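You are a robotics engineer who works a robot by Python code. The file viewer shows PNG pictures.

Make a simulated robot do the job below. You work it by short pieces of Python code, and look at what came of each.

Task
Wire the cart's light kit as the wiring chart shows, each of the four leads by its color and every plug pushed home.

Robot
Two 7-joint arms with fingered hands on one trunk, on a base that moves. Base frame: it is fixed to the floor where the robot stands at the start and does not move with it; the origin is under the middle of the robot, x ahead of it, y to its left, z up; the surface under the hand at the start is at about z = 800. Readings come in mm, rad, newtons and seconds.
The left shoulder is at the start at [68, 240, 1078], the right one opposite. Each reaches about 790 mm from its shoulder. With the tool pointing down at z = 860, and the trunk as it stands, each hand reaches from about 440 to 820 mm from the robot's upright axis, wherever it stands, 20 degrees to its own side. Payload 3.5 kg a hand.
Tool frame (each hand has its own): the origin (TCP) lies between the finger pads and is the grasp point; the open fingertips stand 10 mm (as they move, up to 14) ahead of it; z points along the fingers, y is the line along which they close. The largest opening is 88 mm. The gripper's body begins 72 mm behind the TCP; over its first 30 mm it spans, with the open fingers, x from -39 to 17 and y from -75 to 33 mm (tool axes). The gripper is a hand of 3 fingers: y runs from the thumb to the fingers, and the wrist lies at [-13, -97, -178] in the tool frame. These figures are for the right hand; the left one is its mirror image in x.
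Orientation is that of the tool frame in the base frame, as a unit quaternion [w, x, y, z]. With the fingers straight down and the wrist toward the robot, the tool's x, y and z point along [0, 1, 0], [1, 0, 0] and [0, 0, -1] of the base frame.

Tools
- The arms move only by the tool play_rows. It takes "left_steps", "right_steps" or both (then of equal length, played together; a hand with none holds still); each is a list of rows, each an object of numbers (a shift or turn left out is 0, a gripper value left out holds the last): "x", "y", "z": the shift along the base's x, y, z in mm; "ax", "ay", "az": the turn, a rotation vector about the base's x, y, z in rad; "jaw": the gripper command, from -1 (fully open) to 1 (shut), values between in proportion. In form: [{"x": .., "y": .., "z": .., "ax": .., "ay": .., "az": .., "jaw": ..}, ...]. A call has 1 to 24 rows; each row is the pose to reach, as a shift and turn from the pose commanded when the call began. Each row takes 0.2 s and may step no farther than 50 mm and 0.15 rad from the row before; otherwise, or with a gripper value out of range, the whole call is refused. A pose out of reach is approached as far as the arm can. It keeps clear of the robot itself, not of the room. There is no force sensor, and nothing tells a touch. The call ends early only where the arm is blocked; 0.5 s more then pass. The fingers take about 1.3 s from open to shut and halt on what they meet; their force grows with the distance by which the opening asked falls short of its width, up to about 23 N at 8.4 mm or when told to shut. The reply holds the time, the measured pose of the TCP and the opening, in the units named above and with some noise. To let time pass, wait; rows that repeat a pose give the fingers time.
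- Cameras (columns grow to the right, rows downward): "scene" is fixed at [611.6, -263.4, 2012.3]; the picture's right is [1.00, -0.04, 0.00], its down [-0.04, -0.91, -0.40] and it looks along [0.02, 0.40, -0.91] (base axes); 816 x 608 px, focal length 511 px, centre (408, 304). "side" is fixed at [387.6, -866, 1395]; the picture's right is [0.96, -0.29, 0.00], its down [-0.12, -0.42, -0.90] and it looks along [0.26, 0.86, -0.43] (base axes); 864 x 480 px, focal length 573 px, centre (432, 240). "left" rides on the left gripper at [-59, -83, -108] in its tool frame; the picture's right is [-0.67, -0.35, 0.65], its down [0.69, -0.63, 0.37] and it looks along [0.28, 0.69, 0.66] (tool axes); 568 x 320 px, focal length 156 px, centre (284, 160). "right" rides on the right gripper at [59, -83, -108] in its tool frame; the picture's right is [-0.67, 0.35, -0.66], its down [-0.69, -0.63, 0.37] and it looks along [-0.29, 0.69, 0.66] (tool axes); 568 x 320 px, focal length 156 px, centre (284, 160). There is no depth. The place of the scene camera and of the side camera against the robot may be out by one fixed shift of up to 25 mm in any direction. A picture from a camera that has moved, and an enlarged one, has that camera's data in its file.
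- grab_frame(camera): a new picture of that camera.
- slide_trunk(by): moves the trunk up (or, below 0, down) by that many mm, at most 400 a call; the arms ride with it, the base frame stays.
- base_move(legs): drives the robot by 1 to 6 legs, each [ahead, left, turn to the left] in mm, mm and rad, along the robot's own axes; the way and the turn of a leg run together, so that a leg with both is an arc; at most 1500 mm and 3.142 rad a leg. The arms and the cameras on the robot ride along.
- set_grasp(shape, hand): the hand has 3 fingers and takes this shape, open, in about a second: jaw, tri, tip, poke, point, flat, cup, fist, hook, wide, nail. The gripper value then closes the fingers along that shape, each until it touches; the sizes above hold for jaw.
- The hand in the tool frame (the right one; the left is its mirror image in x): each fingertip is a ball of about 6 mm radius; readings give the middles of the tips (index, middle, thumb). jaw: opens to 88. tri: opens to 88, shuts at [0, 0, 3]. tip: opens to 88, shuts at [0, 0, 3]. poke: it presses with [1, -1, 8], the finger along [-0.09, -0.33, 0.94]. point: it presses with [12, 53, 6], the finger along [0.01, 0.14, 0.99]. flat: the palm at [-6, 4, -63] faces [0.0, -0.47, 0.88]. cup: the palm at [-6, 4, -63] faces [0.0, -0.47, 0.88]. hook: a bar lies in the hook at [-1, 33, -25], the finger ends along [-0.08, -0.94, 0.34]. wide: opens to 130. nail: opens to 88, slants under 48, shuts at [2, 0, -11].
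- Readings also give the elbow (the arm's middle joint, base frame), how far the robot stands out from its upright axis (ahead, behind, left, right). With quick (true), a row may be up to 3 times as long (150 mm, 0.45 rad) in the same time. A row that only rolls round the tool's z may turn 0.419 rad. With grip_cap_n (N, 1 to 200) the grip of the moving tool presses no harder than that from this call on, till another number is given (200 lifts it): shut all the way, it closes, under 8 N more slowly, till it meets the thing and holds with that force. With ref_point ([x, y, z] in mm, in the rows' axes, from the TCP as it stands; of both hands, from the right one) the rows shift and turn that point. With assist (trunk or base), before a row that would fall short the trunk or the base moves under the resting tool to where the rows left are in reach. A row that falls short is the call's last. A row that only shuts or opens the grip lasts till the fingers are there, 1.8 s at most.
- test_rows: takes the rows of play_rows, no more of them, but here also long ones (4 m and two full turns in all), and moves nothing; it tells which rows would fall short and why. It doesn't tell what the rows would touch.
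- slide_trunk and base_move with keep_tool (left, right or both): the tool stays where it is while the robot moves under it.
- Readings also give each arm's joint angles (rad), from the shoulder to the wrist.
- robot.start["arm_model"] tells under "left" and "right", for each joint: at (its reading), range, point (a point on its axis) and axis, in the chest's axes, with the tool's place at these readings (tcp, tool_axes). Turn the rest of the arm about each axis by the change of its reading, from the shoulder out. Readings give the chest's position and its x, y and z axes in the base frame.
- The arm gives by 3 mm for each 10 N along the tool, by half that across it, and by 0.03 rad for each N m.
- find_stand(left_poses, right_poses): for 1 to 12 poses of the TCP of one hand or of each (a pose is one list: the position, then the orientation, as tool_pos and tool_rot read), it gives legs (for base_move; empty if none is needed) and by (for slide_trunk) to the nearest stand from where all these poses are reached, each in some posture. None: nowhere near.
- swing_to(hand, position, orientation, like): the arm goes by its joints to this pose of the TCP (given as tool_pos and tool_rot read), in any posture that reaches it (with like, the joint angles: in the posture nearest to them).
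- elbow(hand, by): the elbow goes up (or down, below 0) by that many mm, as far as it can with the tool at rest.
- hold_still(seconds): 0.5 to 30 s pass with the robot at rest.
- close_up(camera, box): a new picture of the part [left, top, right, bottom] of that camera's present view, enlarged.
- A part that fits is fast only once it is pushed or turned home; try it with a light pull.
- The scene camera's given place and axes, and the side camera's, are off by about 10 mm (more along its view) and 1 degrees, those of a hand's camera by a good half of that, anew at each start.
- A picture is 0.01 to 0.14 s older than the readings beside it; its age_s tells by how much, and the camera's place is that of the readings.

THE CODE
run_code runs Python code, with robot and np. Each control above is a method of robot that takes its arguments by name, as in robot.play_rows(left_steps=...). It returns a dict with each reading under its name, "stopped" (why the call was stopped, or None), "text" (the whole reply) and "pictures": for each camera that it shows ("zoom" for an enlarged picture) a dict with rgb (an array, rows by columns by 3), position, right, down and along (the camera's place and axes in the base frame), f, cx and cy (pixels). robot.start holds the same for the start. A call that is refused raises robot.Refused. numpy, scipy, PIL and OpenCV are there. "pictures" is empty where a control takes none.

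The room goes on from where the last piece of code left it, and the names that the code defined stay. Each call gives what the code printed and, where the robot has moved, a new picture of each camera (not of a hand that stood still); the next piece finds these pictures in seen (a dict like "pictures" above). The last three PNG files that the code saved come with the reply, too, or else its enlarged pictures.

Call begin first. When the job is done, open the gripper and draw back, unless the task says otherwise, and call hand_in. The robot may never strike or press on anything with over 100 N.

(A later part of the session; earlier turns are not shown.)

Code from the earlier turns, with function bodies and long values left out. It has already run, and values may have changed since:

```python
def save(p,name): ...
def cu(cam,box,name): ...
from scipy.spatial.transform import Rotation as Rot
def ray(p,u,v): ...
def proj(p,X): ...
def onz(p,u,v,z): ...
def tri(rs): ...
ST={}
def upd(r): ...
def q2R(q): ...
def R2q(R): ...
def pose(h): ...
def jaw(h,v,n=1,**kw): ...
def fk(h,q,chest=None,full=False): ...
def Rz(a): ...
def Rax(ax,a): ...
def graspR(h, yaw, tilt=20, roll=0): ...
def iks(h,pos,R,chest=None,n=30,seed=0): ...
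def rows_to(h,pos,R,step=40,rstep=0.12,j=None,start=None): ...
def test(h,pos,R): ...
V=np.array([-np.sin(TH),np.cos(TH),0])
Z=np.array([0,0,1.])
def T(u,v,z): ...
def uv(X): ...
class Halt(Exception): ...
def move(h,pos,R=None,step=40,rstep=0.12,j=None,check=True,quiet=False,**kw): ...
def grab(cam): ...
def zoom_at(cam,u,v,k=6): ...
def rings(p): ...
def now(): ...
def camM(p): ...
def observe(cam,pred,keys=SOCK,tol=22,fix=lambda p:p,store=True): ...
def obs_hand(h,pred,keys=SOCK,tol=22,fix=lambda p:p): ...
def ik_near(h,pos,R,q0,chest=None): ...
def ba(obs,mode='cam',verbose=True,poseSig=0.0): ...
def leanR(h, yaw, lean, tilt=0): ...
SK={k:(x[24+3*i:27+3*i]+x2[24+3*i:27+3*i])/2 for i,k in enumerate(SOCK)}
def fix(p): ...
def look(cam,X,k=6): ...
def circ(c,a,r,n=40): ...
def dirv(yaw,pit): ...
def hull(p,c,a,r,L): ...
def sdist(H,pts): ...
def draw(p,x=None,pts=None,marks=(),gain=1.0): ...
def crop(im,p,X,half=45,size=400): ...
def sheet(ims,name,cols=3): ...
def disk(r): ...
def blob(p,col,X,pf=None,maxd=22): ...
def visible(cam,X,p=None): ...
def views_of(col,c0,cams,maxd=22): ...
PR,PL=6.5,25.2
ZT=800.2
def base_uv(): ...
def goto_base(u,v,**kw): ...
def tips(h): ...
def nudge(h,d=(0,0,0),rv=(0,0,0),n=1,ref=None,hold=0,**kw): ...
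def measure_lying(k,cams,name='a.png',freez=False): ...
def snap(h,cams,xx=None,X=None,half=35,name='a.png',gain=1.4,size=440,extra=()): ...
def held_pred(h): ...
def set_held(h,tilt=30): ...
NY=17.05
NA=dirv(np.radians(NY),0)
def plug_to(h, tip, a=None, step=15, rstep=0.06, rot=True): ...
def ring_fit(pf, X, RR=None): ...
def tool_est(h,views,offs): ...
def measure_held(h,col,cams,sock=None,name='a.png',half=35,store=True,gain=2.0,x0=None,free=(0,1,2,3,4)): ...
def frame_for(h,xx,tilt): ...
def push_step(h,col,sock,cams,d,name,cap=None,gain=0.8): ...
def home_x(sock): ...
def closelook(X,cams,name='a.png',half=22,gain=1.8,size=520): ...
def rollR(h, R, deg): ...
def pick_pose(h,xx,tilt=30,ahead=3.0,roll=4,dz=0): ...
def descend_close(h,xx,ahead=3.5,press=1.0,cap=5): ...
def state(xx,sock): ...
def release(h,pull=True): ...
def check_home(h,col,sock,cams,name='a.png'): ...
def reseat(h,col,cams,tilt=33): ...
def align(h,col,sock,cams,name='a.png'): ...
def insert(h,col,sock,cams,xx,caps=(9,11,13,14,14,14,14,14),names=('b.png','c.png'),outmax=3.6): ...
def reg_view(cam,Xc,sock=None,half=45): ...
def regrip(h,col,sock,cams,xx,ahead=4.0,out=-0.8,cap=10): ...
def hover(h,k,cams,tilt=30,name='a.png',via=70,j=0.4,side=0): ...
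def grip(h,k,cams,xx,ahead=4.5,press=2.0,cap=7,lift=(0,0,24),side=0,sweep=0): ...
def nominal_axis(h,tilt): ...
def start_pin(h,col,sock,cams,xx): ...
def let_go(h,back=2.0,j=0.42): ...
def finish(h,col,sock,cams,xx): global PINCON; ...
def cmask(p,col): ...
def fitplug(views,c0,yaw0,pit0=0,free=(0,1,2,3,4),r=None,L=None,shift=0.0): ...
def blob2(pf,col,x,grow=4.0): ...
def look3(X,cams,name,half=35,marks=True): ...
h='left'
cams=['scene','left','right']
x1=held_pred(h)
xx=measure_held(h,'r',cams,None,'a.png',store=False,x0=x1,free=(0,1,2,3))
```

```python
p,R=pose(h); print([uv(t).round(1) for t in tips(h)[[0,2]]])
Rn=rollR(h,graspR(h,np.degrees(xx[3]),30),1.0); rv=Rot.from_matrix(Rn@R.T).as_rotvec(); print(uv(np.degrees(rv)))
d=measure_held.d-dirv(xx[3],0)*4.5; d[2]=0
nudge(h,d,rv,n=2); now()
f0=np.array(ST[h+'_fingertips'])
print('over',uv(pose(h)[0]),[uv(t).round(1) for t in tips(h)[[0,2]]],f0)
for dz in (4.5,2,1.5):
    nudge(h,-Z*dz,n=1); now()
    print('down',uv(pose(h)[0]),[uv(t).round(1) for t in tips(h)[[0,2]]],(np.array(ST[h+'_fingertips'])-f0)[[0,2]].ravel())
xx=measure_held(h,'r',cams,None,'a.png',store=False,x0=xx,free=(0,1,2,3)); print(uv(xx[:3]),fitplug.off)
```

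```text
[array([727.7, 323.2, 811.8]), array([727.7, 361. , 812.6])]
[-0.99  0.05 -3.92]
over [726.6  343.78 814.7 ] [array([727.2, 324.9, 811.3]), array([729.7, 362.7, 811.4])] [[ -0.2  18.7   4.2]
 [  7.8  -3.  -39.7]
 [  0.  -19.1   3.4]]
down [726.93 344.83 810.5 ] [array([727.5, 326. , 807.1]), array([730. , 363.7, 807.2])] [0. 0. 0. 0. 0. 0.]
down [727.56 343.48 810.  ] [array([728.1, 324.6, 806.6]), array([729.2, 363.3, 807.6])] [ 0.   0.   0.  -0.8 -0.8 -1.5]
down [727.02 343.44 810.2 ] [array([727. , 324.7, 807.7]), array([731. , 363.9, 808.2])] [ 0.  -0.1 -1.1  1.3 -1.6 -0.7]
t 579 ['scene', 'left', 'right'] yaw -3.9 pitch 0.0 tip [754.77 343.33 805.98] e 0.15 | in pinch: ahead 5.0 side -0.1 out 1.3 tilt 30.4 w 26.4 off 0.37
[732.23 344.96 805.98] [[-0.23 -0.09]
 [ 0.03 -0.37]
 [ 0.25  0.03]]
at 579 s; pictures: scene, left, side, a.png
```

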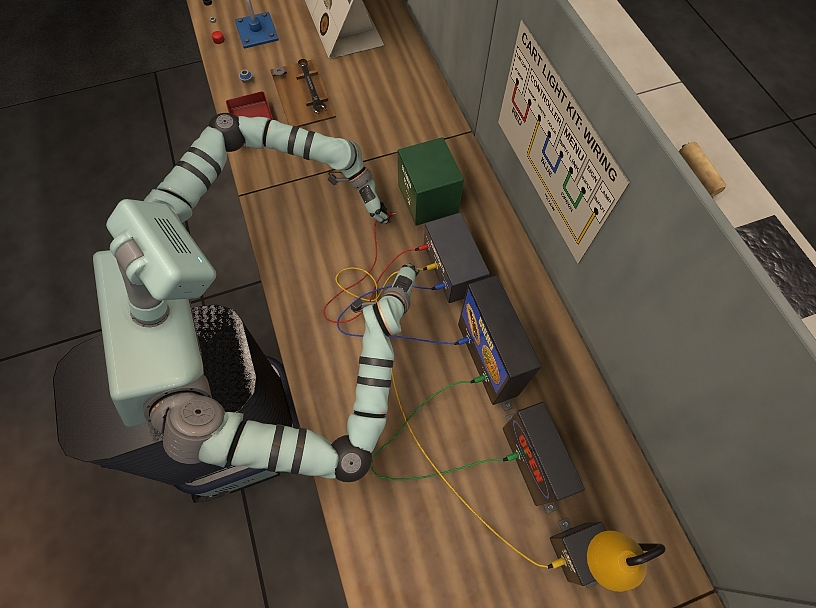

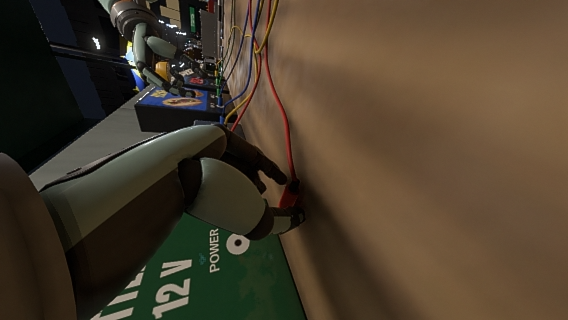

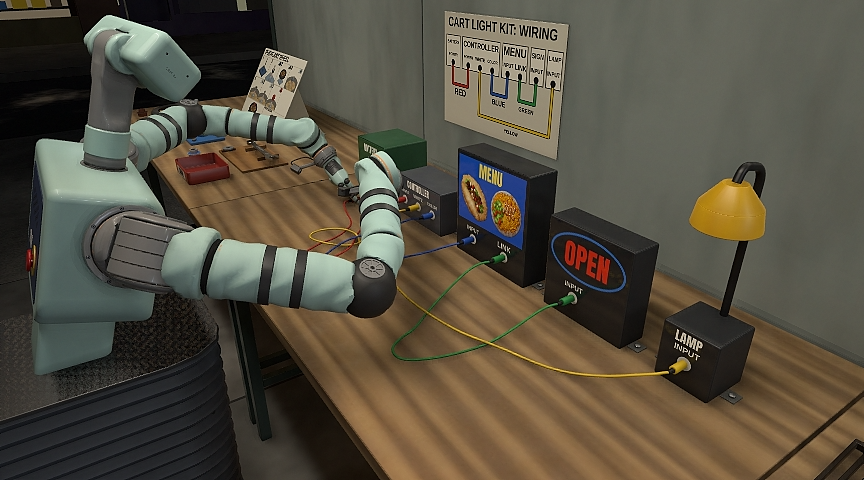

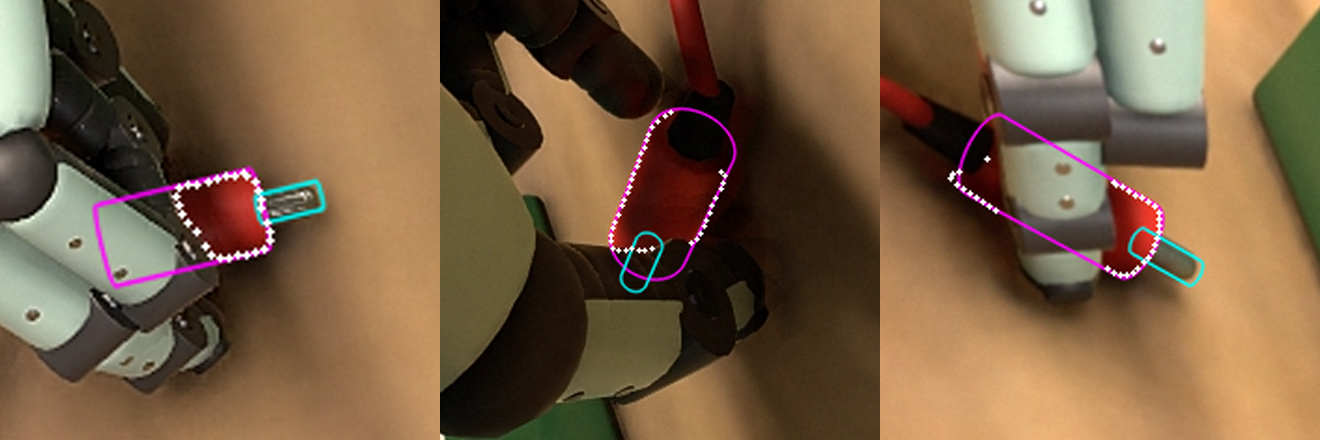

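```python
nudge(h,Z*1.3,n=1)
jaw(h,1,1,grip_cap_n=7); now()
print('shut',uv(pose(h)[0]),[uv(t)[2].round(1) for t in tips(h)[[0,2]]],ST[h+'_fingertips'],ST[h+'_grip_width'])
xx=measure_held(h,'r',cams,None,None,x0=xx)
nudge(h,Z*10,n=1,grip_cap_n=8); now()
plug_to(h,SK['bat']-NA*9,step=18); now()
print(ST[h+'_fingertips'],ST[h+'_grip_width'])
xx=measure_held(h,'r',cams,'bat','a.png')
dep,lat,ang,out=state(xx,'bat')
if out<4 and ang<12:
    xx,ok=align(h,'r','bat',cams,'b.png'); print(ok,ST[h+'_fingertips'])
```

```text
shut [726.83 344.86 809.8 ] [np.float64(805.8), np.float64(807.9)] [[-1.0, 9.7, 4.2], [7.3, -2.1, -44.1], [1.3, -10.7, 2.8]] 6.5
t 581 ['scene', 'left', 'right'] yaw -3.8 pitch -1.3 tip [754.66 341.99 805.47] e 0.14 | in pinch: ahead 4.4 side 1.2 out 1.5 tilt 31.7 w 6.5 off 0.52
shift [30.75 -0.36 30.53] turn [-0.01 -1.35  3.76]
[[-1.0, 9.7, 4.2], [6.9, -3.6, -47.5], [0.6, -11.6, 1.8]] 9.0
t 583 ['scene*', 'left', 'right'] yaw 10.5 pitch -4.8 tip [-10.26   6.21  -2.91] e 0.23 | in pinch: ahead 3.8 side -0.9 out 1.9 tilt 35.3 w 9.0 off 0.81
shift [ 7.26 -6.2   2.91] turn [ -0.02  -4.81 -10.46]
t 585 ['scene*', 'left*', 'right*'] yaw -9.7 pitch 3.0 tip [-1.19 -5.65  2.27] e 0.23 | in pinch: ahead 4.3 side -0.1 out 0.9 tilt 33.1 w 7.3 off 0.31
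shift [-1.31  5.67 -2.27] turn [0.01 2.97 9.68]
t 587 ['scene*', 'left', 'right*'] yaw -0.3 pitch -0.5 tip [-2.56  0.89  0.38] e 0.20 | in pinch: ahead 4.7 side -0.0 out 1.8 tilt 34.0 w 7.3 off 1.1
True [[-1.0, 9.7, 4.2], [6.7, -3.5, -46.4], [-0.4, -12.4, 3.5]]
at 587 s; pictures: scene, left, side, a.png, b.png
```

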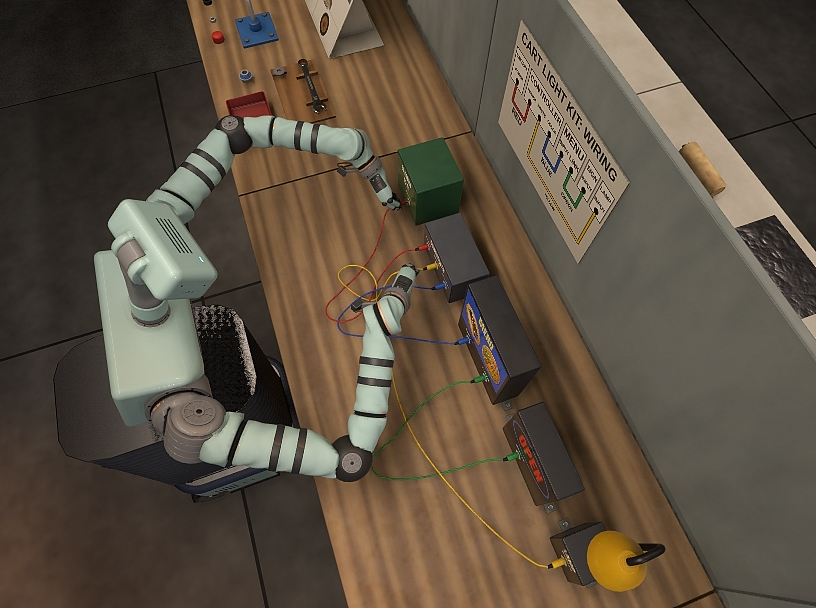

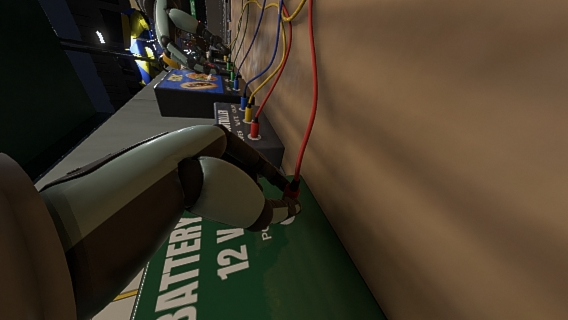

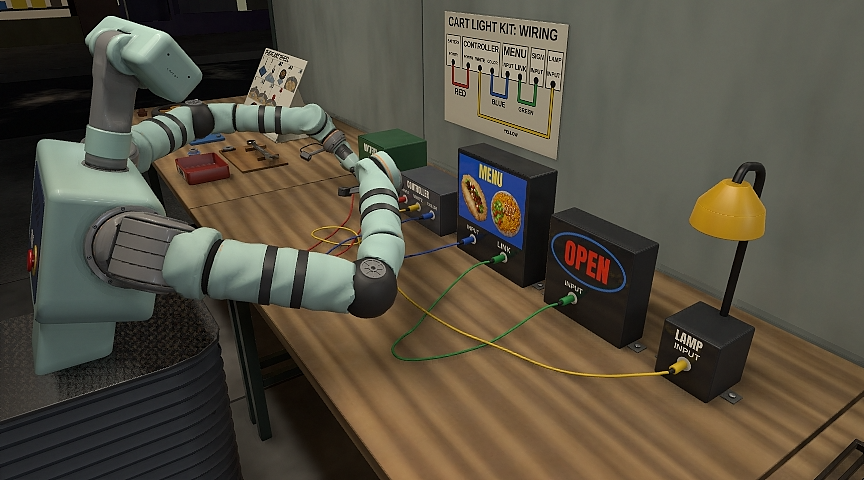

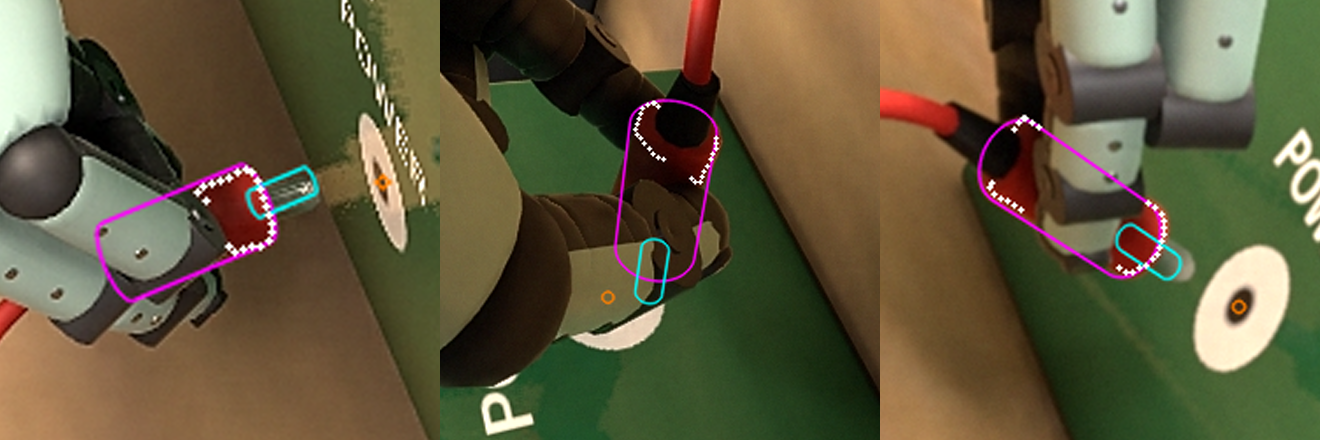

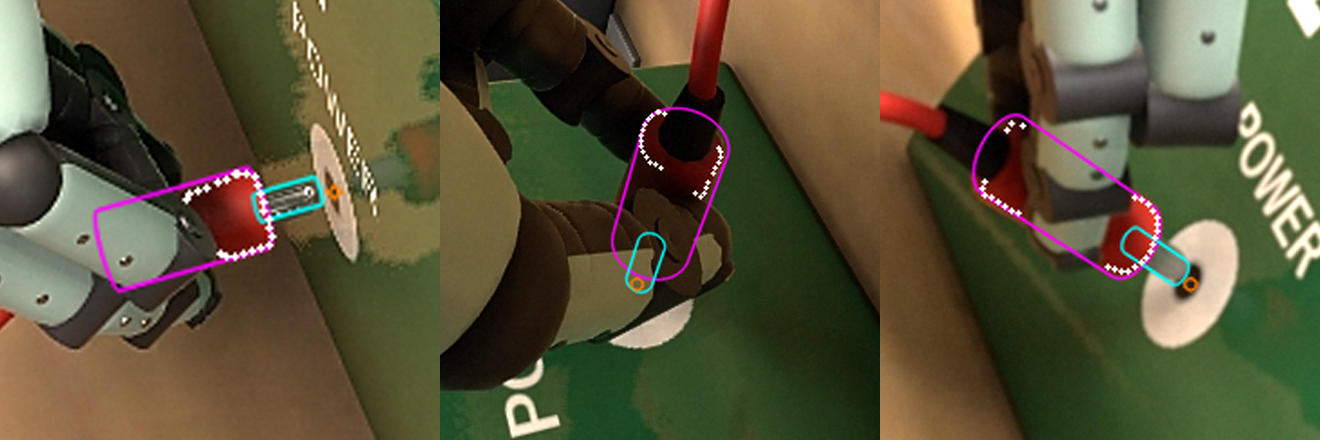

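```python
xx,ok=start_pin(h,'r','bat',cams,xx); print(ok,ST[h+'_fingertips'])
```

```text
t 588 ['scene*', 'left', 'right*'] yaw 10.5 pitch -2.0 tip [ 2.23  3.08 -1.83] e 0.18 | in pinch: ahead 2.1 side -0.9 out 1.9 tilt 34.5 w 7.6 off 0.16
False [[-1.7, 8.8, 3.7], [7.4, -1.3, -48.3], [-0.7, -11.8, 2.3]]
at 588 s; pictures: scene, left, side, b.png
```

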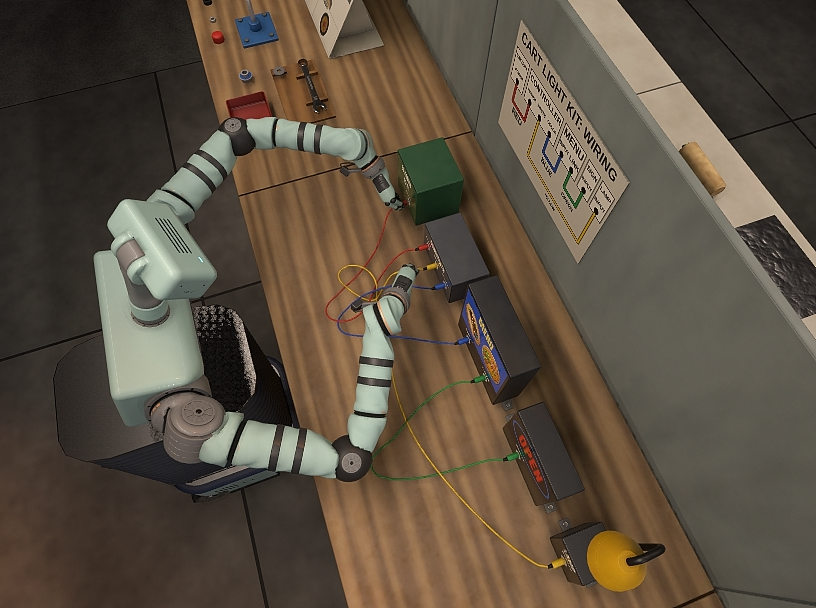

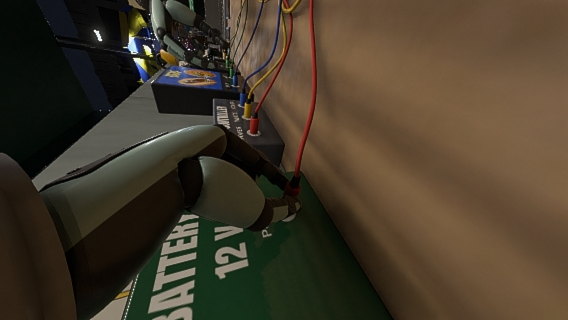

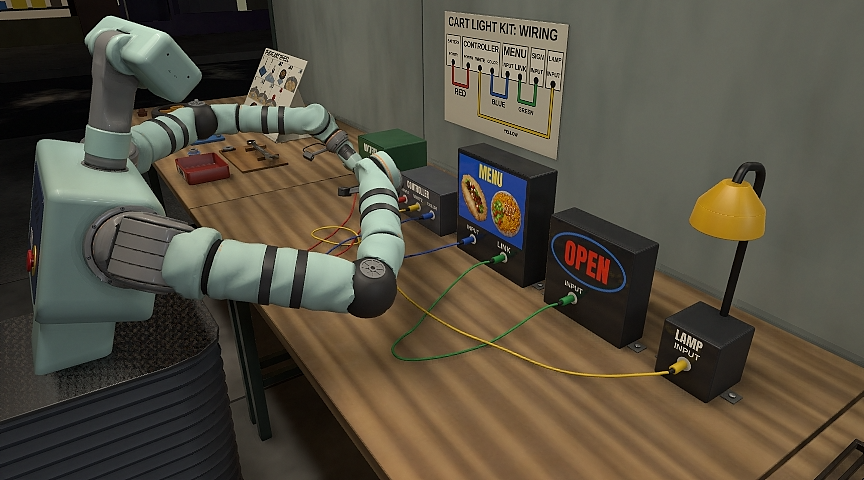

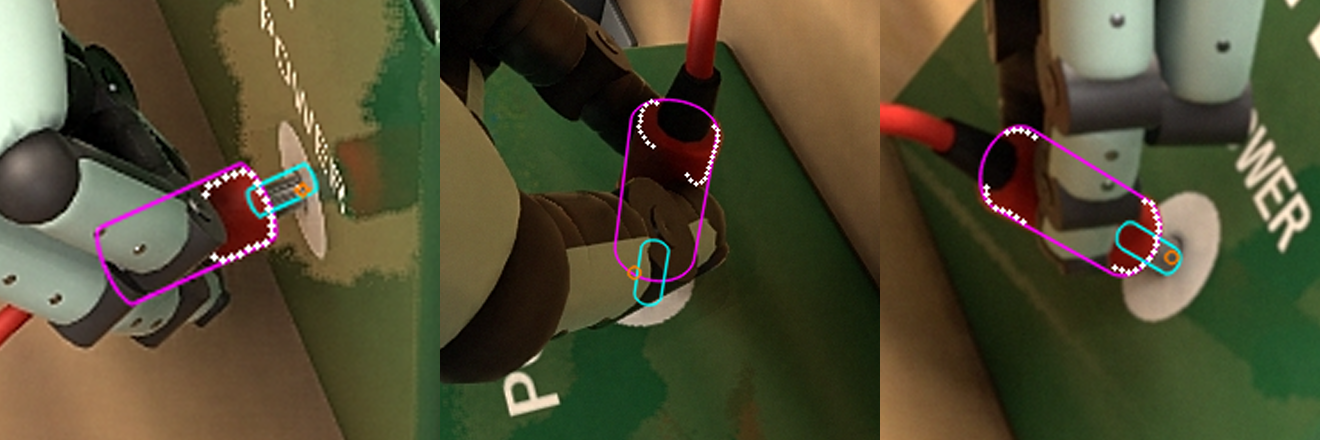

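```python
closelook(SK['bat']-NA*8,['scene','right'],'a.png',size=600)
PINCON=SK['bat']
try: xx=measure_held(h,'r',cams,'bat','b.png',x0=xx)
finally: PINCON=None
print(uv(xx[:3]-SK['bat']),fitplug.off,ST[h+'_fingertips'])
```

```text
t 588 ['scene*', 'left', 'right*'] yaw 2.6 pitch 1.7 tip [2.29 0.13 0.03] e 0.20 | in pinch: ahead 1.6 side -0.4 out 0.7 tilt 31.7 w 7.6 off 0.98
[-20.28  -0.79  -0.63] [[-0.17  0.21]
 [ 0.98  0.27]
 [ 0.35  0.02]] [[-1.7, 8.8, 3.7], [7.4, -1.3, -48.3], [-0.7, -11.8, 2.3]]
at 588 s; pictures: a.png, b.png
```

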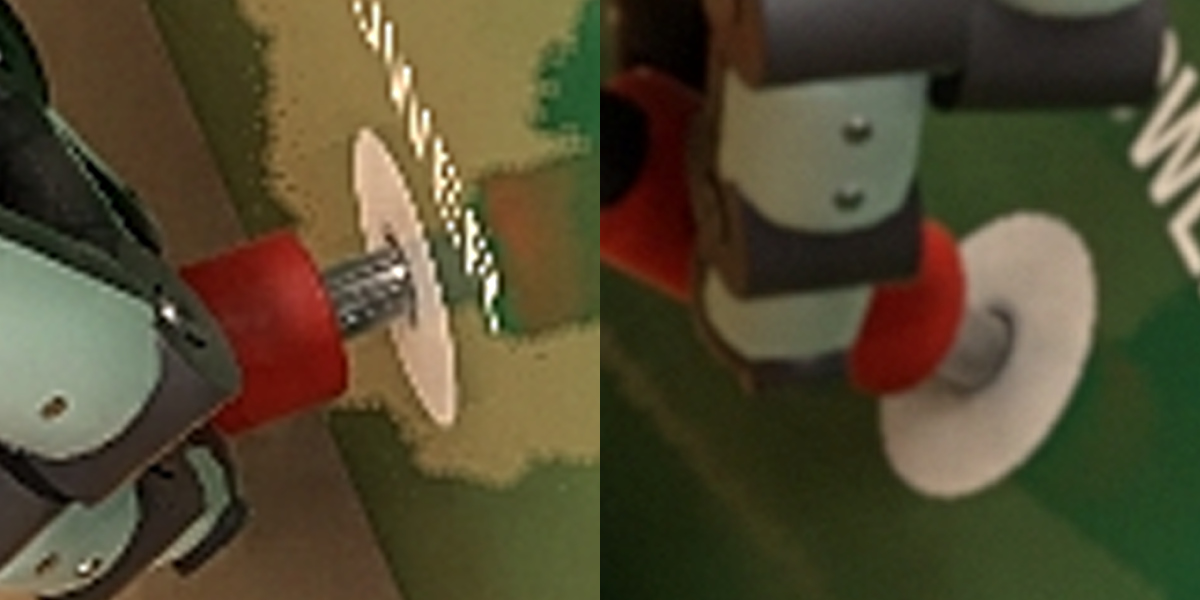

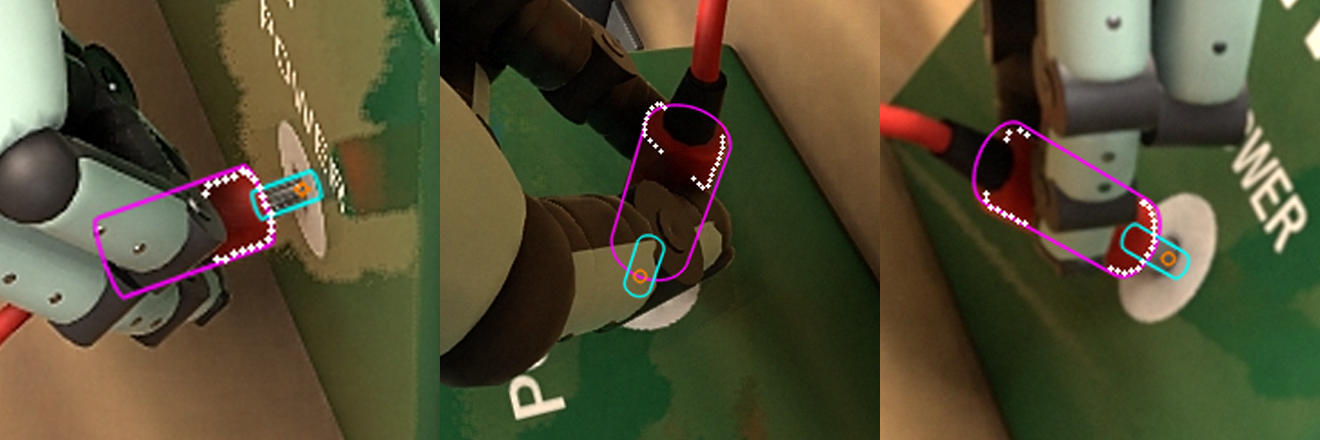

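```python
PINCON=SK['bat']
try:
    nudge(h,NA*1.8+V*0.8+Z*0.2,n=2,grip_cap_n=12); now()
    xx=measure_held(h,'r',cams,'bat','b.png',x0=xx)
finally: PINCON=None
print(uv(xx[:3]-SK['bat']),fitplug.off,ST[h+'_fingertips'])
closelook(SK['bat']-NA*8,['scene','right'],'a.png',size=600)
```

```text
t 590 ['scene*', 'left', 'right*'] yaw 2.2 pitch 0.5 tip [ 3.07  0.14 -0.01] e 0.21 | in pinch: ahead 1.7 side 0.4 out 1.5 tilt 32.8 w 6.4 off 1.63
[-19.51  -0.63  -0.19] [[-0.05  0.24]
 [ 1.63 -0.14]
 [ 0.38 -0.12]] [[-1.7, 8.8, 3.7], [7.4, -1.3, -48.3], [-1.0, -9.9, 1.7]]
at 590 s; pictures: scene, side, b.png, a.png
```

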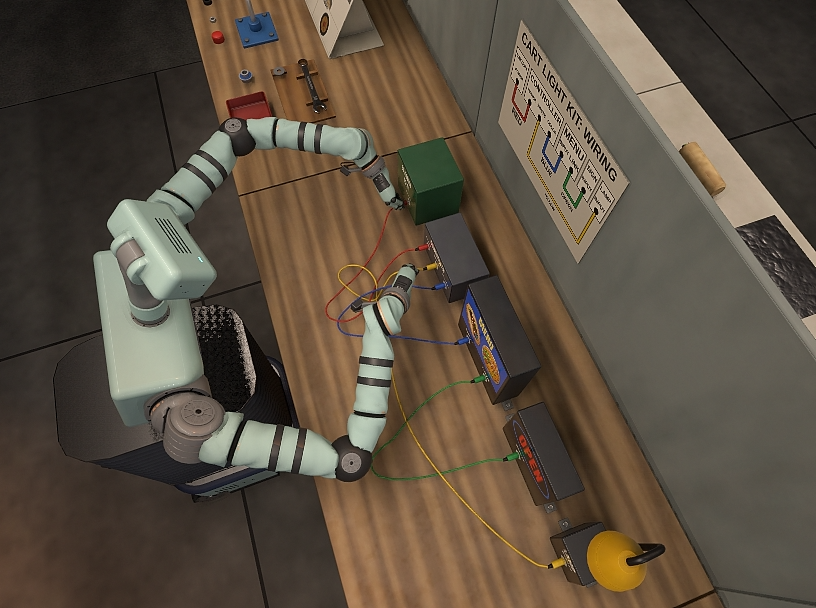

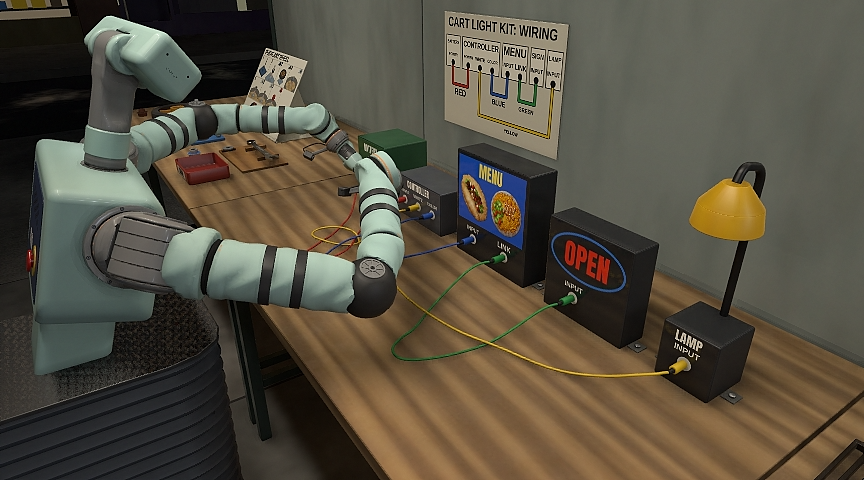

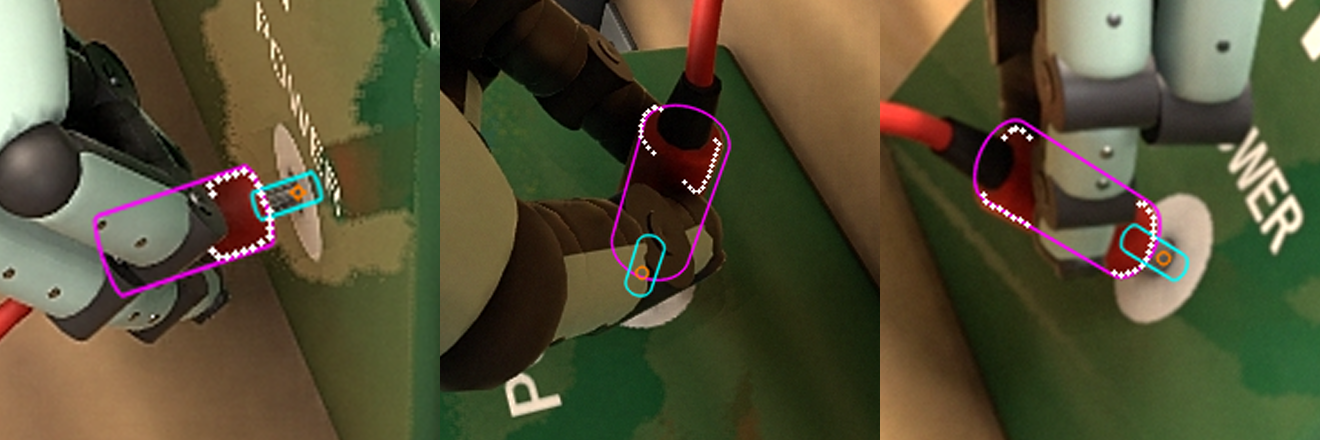

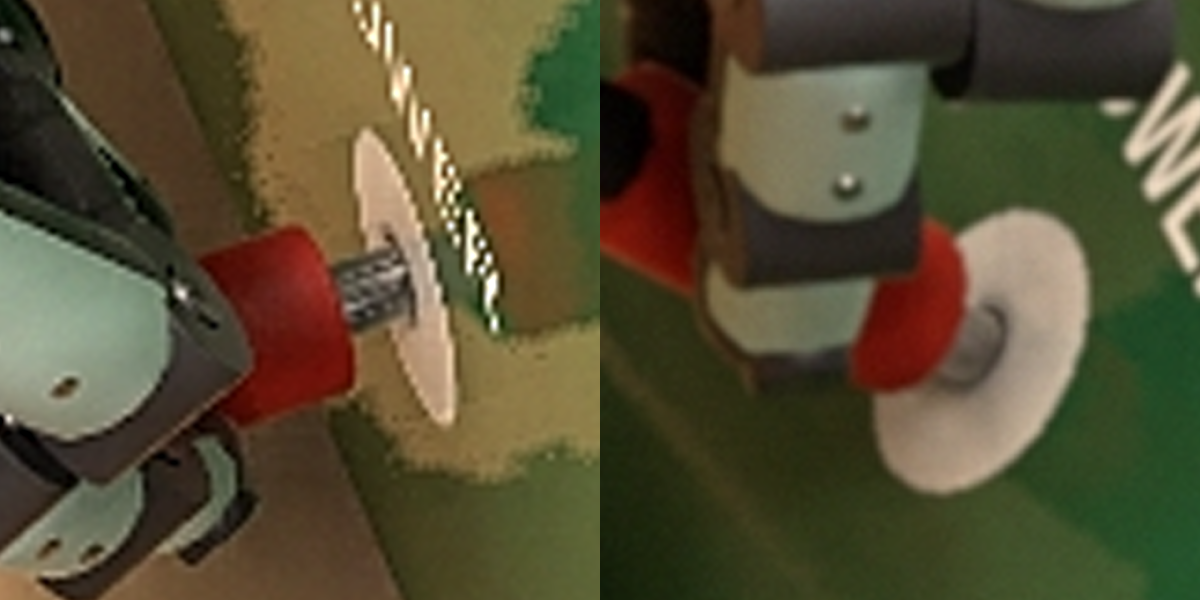

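```python
PINCON=SK['bat']
try:
    for i in range(2):
        e=xx[:3]-SK['bat']; lc=e-NA*(e@NA)
        nudge(h,NA*2.4-0.7*lc-Z*0.4,n=2,grip_cap_n=13); now()
        xx=measure_held(h,'r',cams,'bat','b.png',x0=xx); print(ST[h+'_fingertips'])
        dep,lat,ang,out=state(xx,'bat')
        if out>2.2 or ang>7 or dep>3.8: break
finally: PINCON=None
print(uv(xx[:3]-SK['bat']),fitplug.off)
closelook(SK['bat']-NA*8,['scene','right'],'a.png',size=600)
```

```text
t 591 ['scene*', 'left', 'right*'] yaw -2.3 pitch 3.6 tip [ 3.75 -0.04  0.24] e 0.21 | in pinch: ahead 1.4 side -0.2 out 1.3 tilt 29.8 w 7.0 off 1.19
[[-2.7, 9.3, 4.3], [7.4, -1.3, -48.3], [-1.0, -9.9, 1.7]]
t 592 ['scene*', 'left', 'right*'] yaw 0.9 pitch 1.2 tip [4.54 0.19 0.18] e 0.20 | in pinch: ahead 0.8 side 0.3 out 2.0 tilt 32.1 w 7.7 off 1.08
[[-2.7, 9.3, 4.3], [7.4, -1.3, -48.3], [-2.0, -10.8, 2.1]]
[-18.05  -0.07  -0.29] [[-0.03  0.29]
 [ 1.08 -0.3 ]
 [ 0.23  0.11]]
at 592 s; pictures: scene, side, b.png, a.png
```

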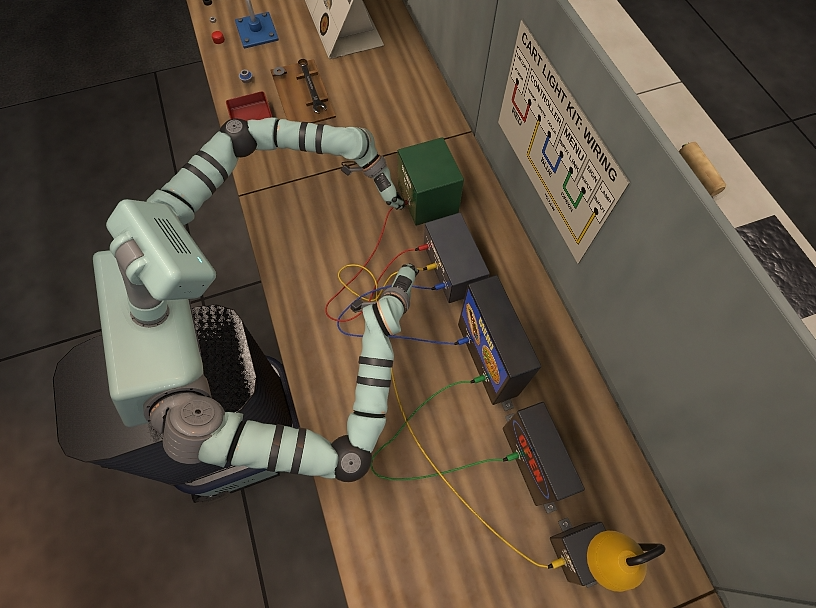

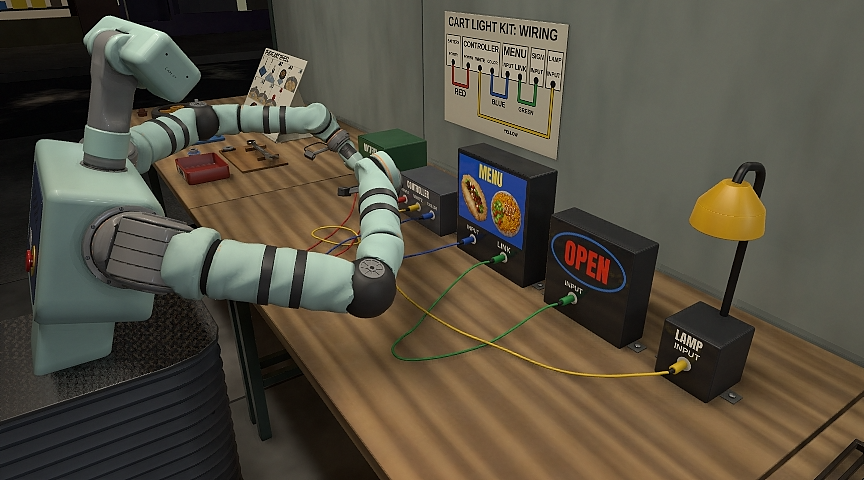

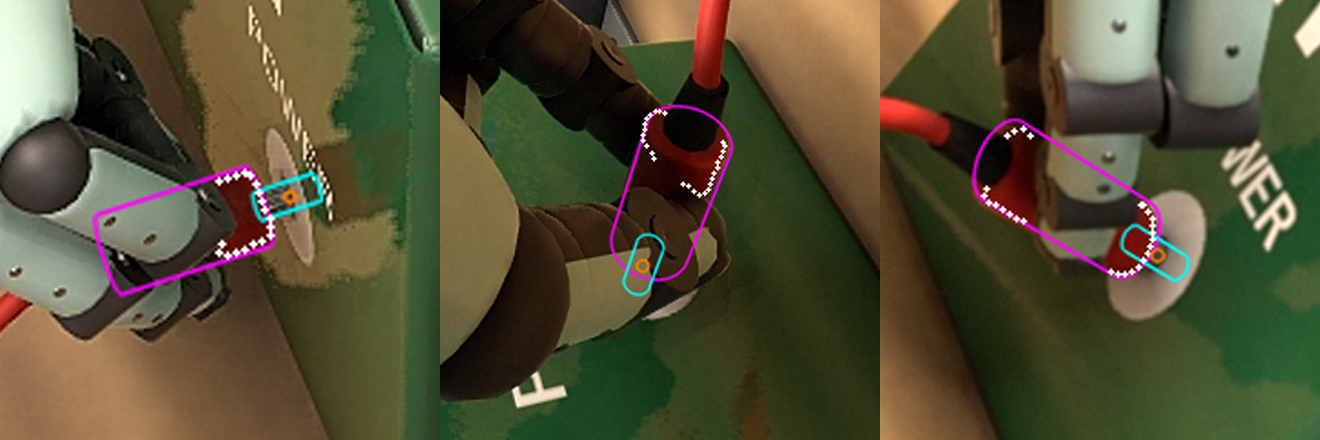

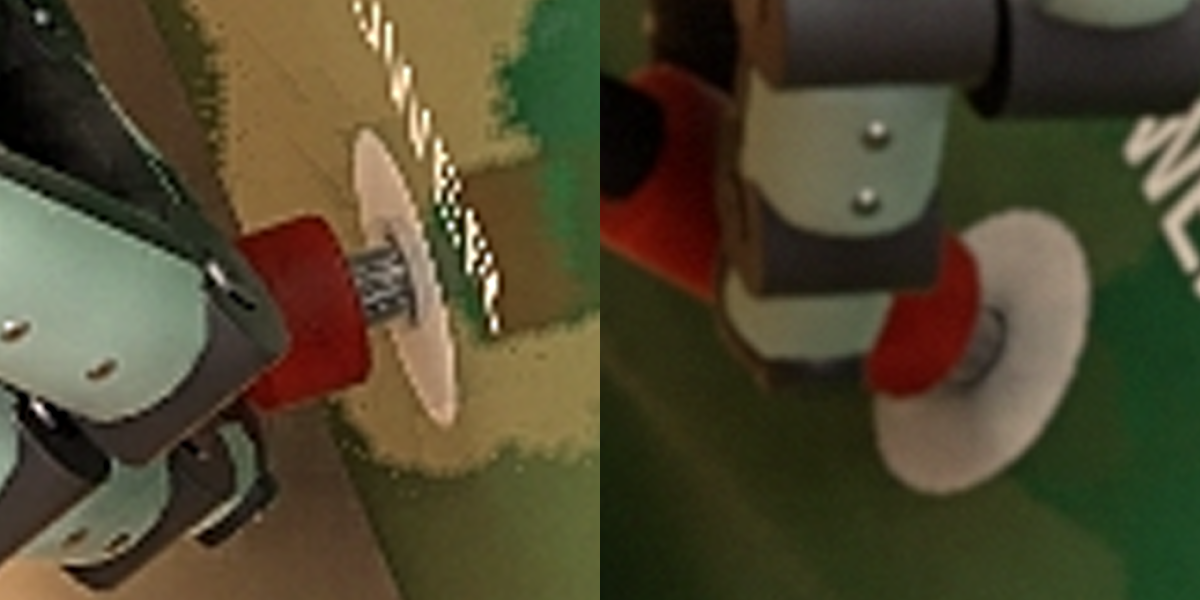

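```python
let_go(h,back=2.2)
PINCON=SK['bat']
try:
    xx=measure_held(h,'r',cams,'bat','a.png',store=False,x0=xx)
    dep,lat,ang,out=state(xx,'bat')
    if dep>2.5 and ang<14:
        xx=regrip(h,'r','bat',cams,xx,ahead=5.0,out=-1.0); print(ST[h+'_fingertips'],uv(xx[:3]-SK['bat']))
finally: PINCON=None
```

```text
t 595 ['scene*', 'left', 'right*'] yaw 1.5 pitch 3.4 tip [ 5.18 -0.11  0.26] e 0.19 | in pinch: ahead -1.3 side 1.7 out 2.5 tilt 29.9 w 25.2 off 0.55
t 595 ['scene*', 'left', 'right*'] yaw 1.6 pitch 3.6 tip [ 5.17 -0.07  0.3 ] e 0.19 | in pinch: ahead -1.3 side 1.7 out 2.4 tilt 29.8 w 25.2 off 0.53
  regrip shift [-6.04 -1.89 -3.73]
t 596 ['scene*', 'left', 'right*'] yaw 2.1 pitch 1.9 tip [ 4.83  0.25 -0.  ] e 0.23 | in pinch: ahead 6.7 side -2.6 out -1.6 tilt 31.2 w 25.2 off 1.23
  regrip shift [1.65 2.29 0.58]
t 599 ['scene*', 'left', 'right*'] yaw 2.7 pitch -0.5 tip [ 4.53  0.19 -0.16] e 0.21 | in pinch: ahead 4.3 side -0.7 out -2.0 tilt 33.9 w 8.5 off 1.2
[[-0.7, 8.0, 3.0], [7.0, -0.8, -48.2], [0.6, -12.0, 2.5]] [-18.05  -0.8    0.03]
at 599 s; pictures: scene, left, side, a.png, b.png
```

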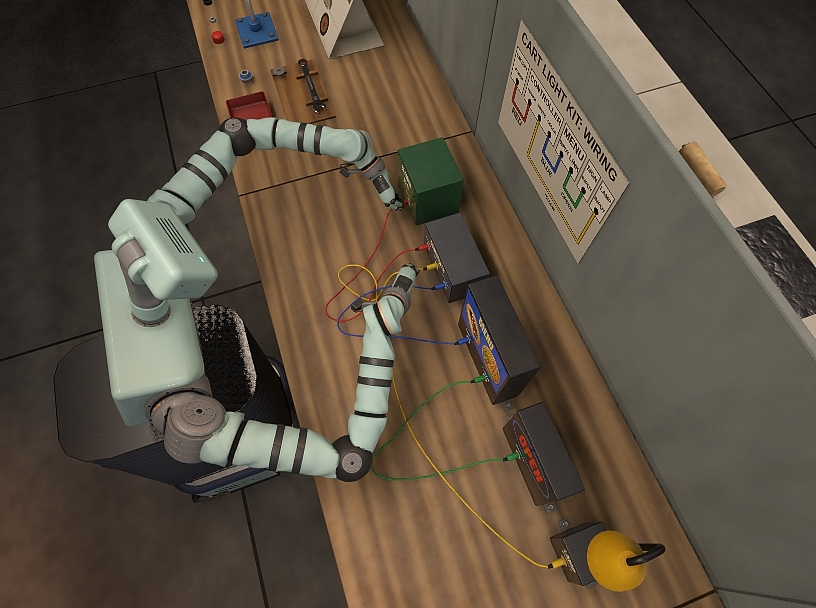

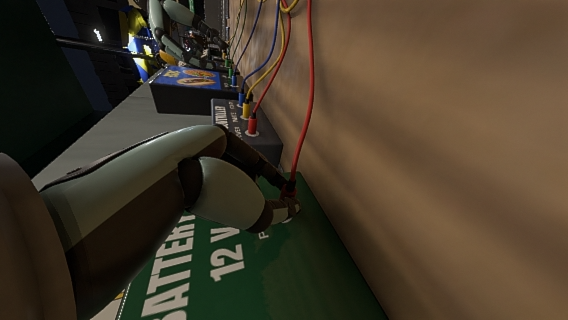

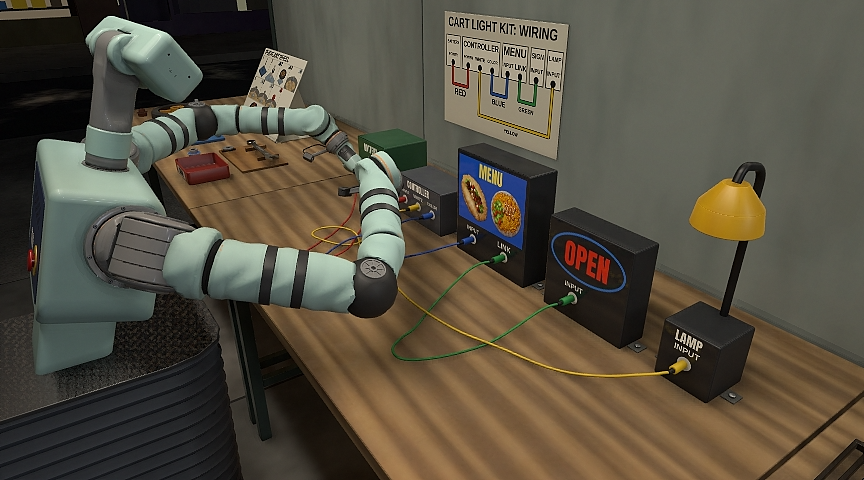

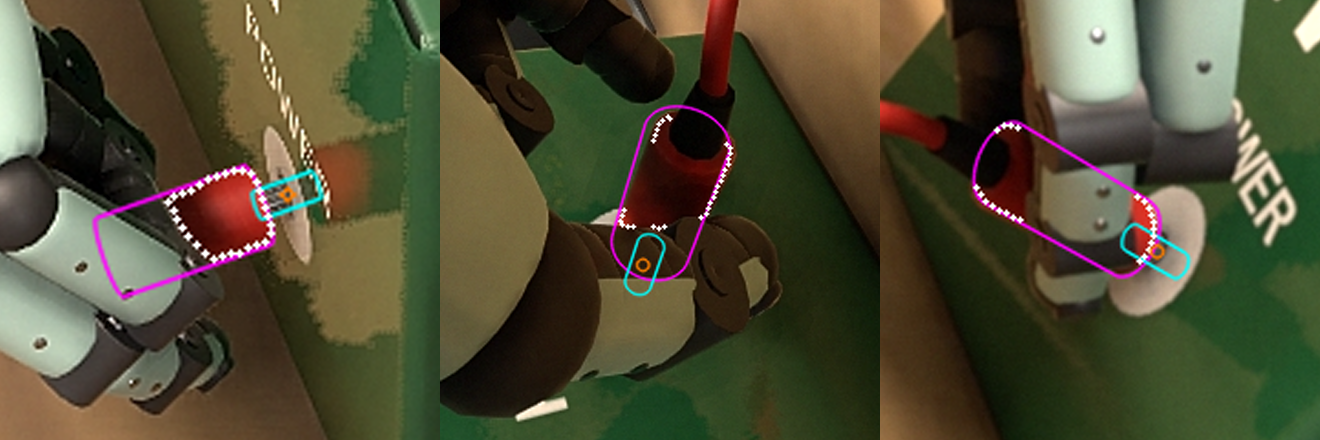

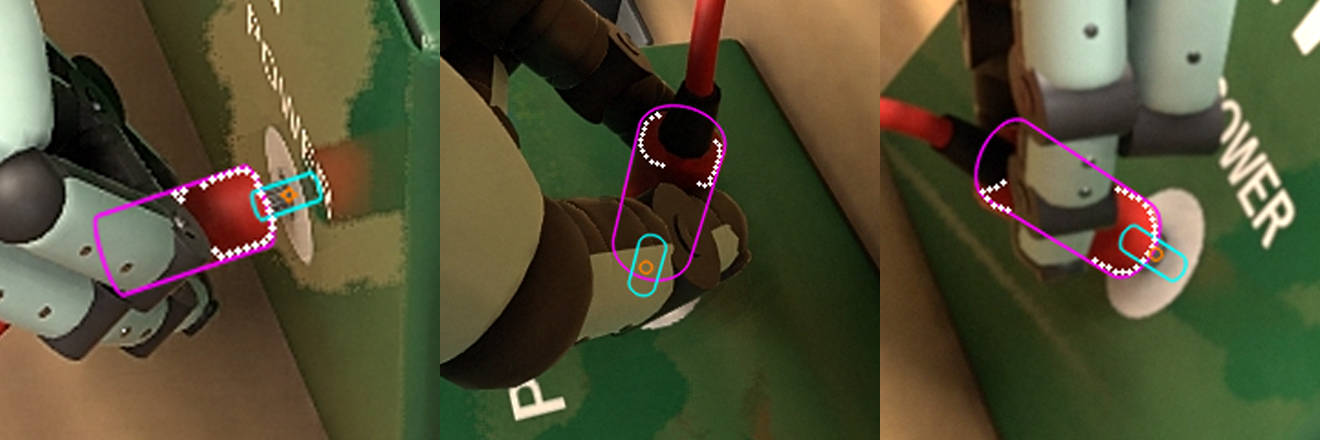

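```python
PINCON=SK['bat']
try:
    xx,ok=insert(h,'r','bat',cams,xx,caps=(12,13,14,14,14,14,14),names=('c.png','c.png')); print(ok,ST[h+'_fingertips'])
finally: PINCON=None
closelook(SK['bat']-NA*8,['scene','right'],'a.png',size=600)
```

```text
t 600 ['scene*', 'left', 'right*'] yaw 2.6 pitch 1.6 tip [4.47 0.23 0.08] e 0.23 | in pinch: ahead 2.6 side -0.0 out -0.7 tilt 31.8 w 7.7 off 1.21
t 602 ['scene*', 'left', 'right*'] yaw 5.5 pitch -1.2 tip [ 4.44  0.37 -0.15] e 0.23 | in pinch: ahead 1.5 side -0.2 out -0.6 tilt 34.1 w 8.8 off 0.96
t 603 ['scene*', 'left', 'right*'] yaw 1.3 pitch -2.7 tip [ 8.45  0.2  -0.47] e 0.21 | in pinch: ahead 1.9 side -0.6 out -1.6 tilt 36.0 w 8.6 off 0.46
t 604 ['scene', 'left', 'right*'] yaw 1.2 pitch -2.1 tip [ 8.97  0.18 -0.37] e 0.22 | in pinch: ahead 1.8 side -0.1 out -1.3 tilt 35.5 w 8.6 off 0.34
True [[-1.2, 9.1, 2.6], [7.0, -2.3, -49.1], [-2.2, -11.1, 1.9]]
at 604 s; pictures: scene, left, side, c.png, a.png
```

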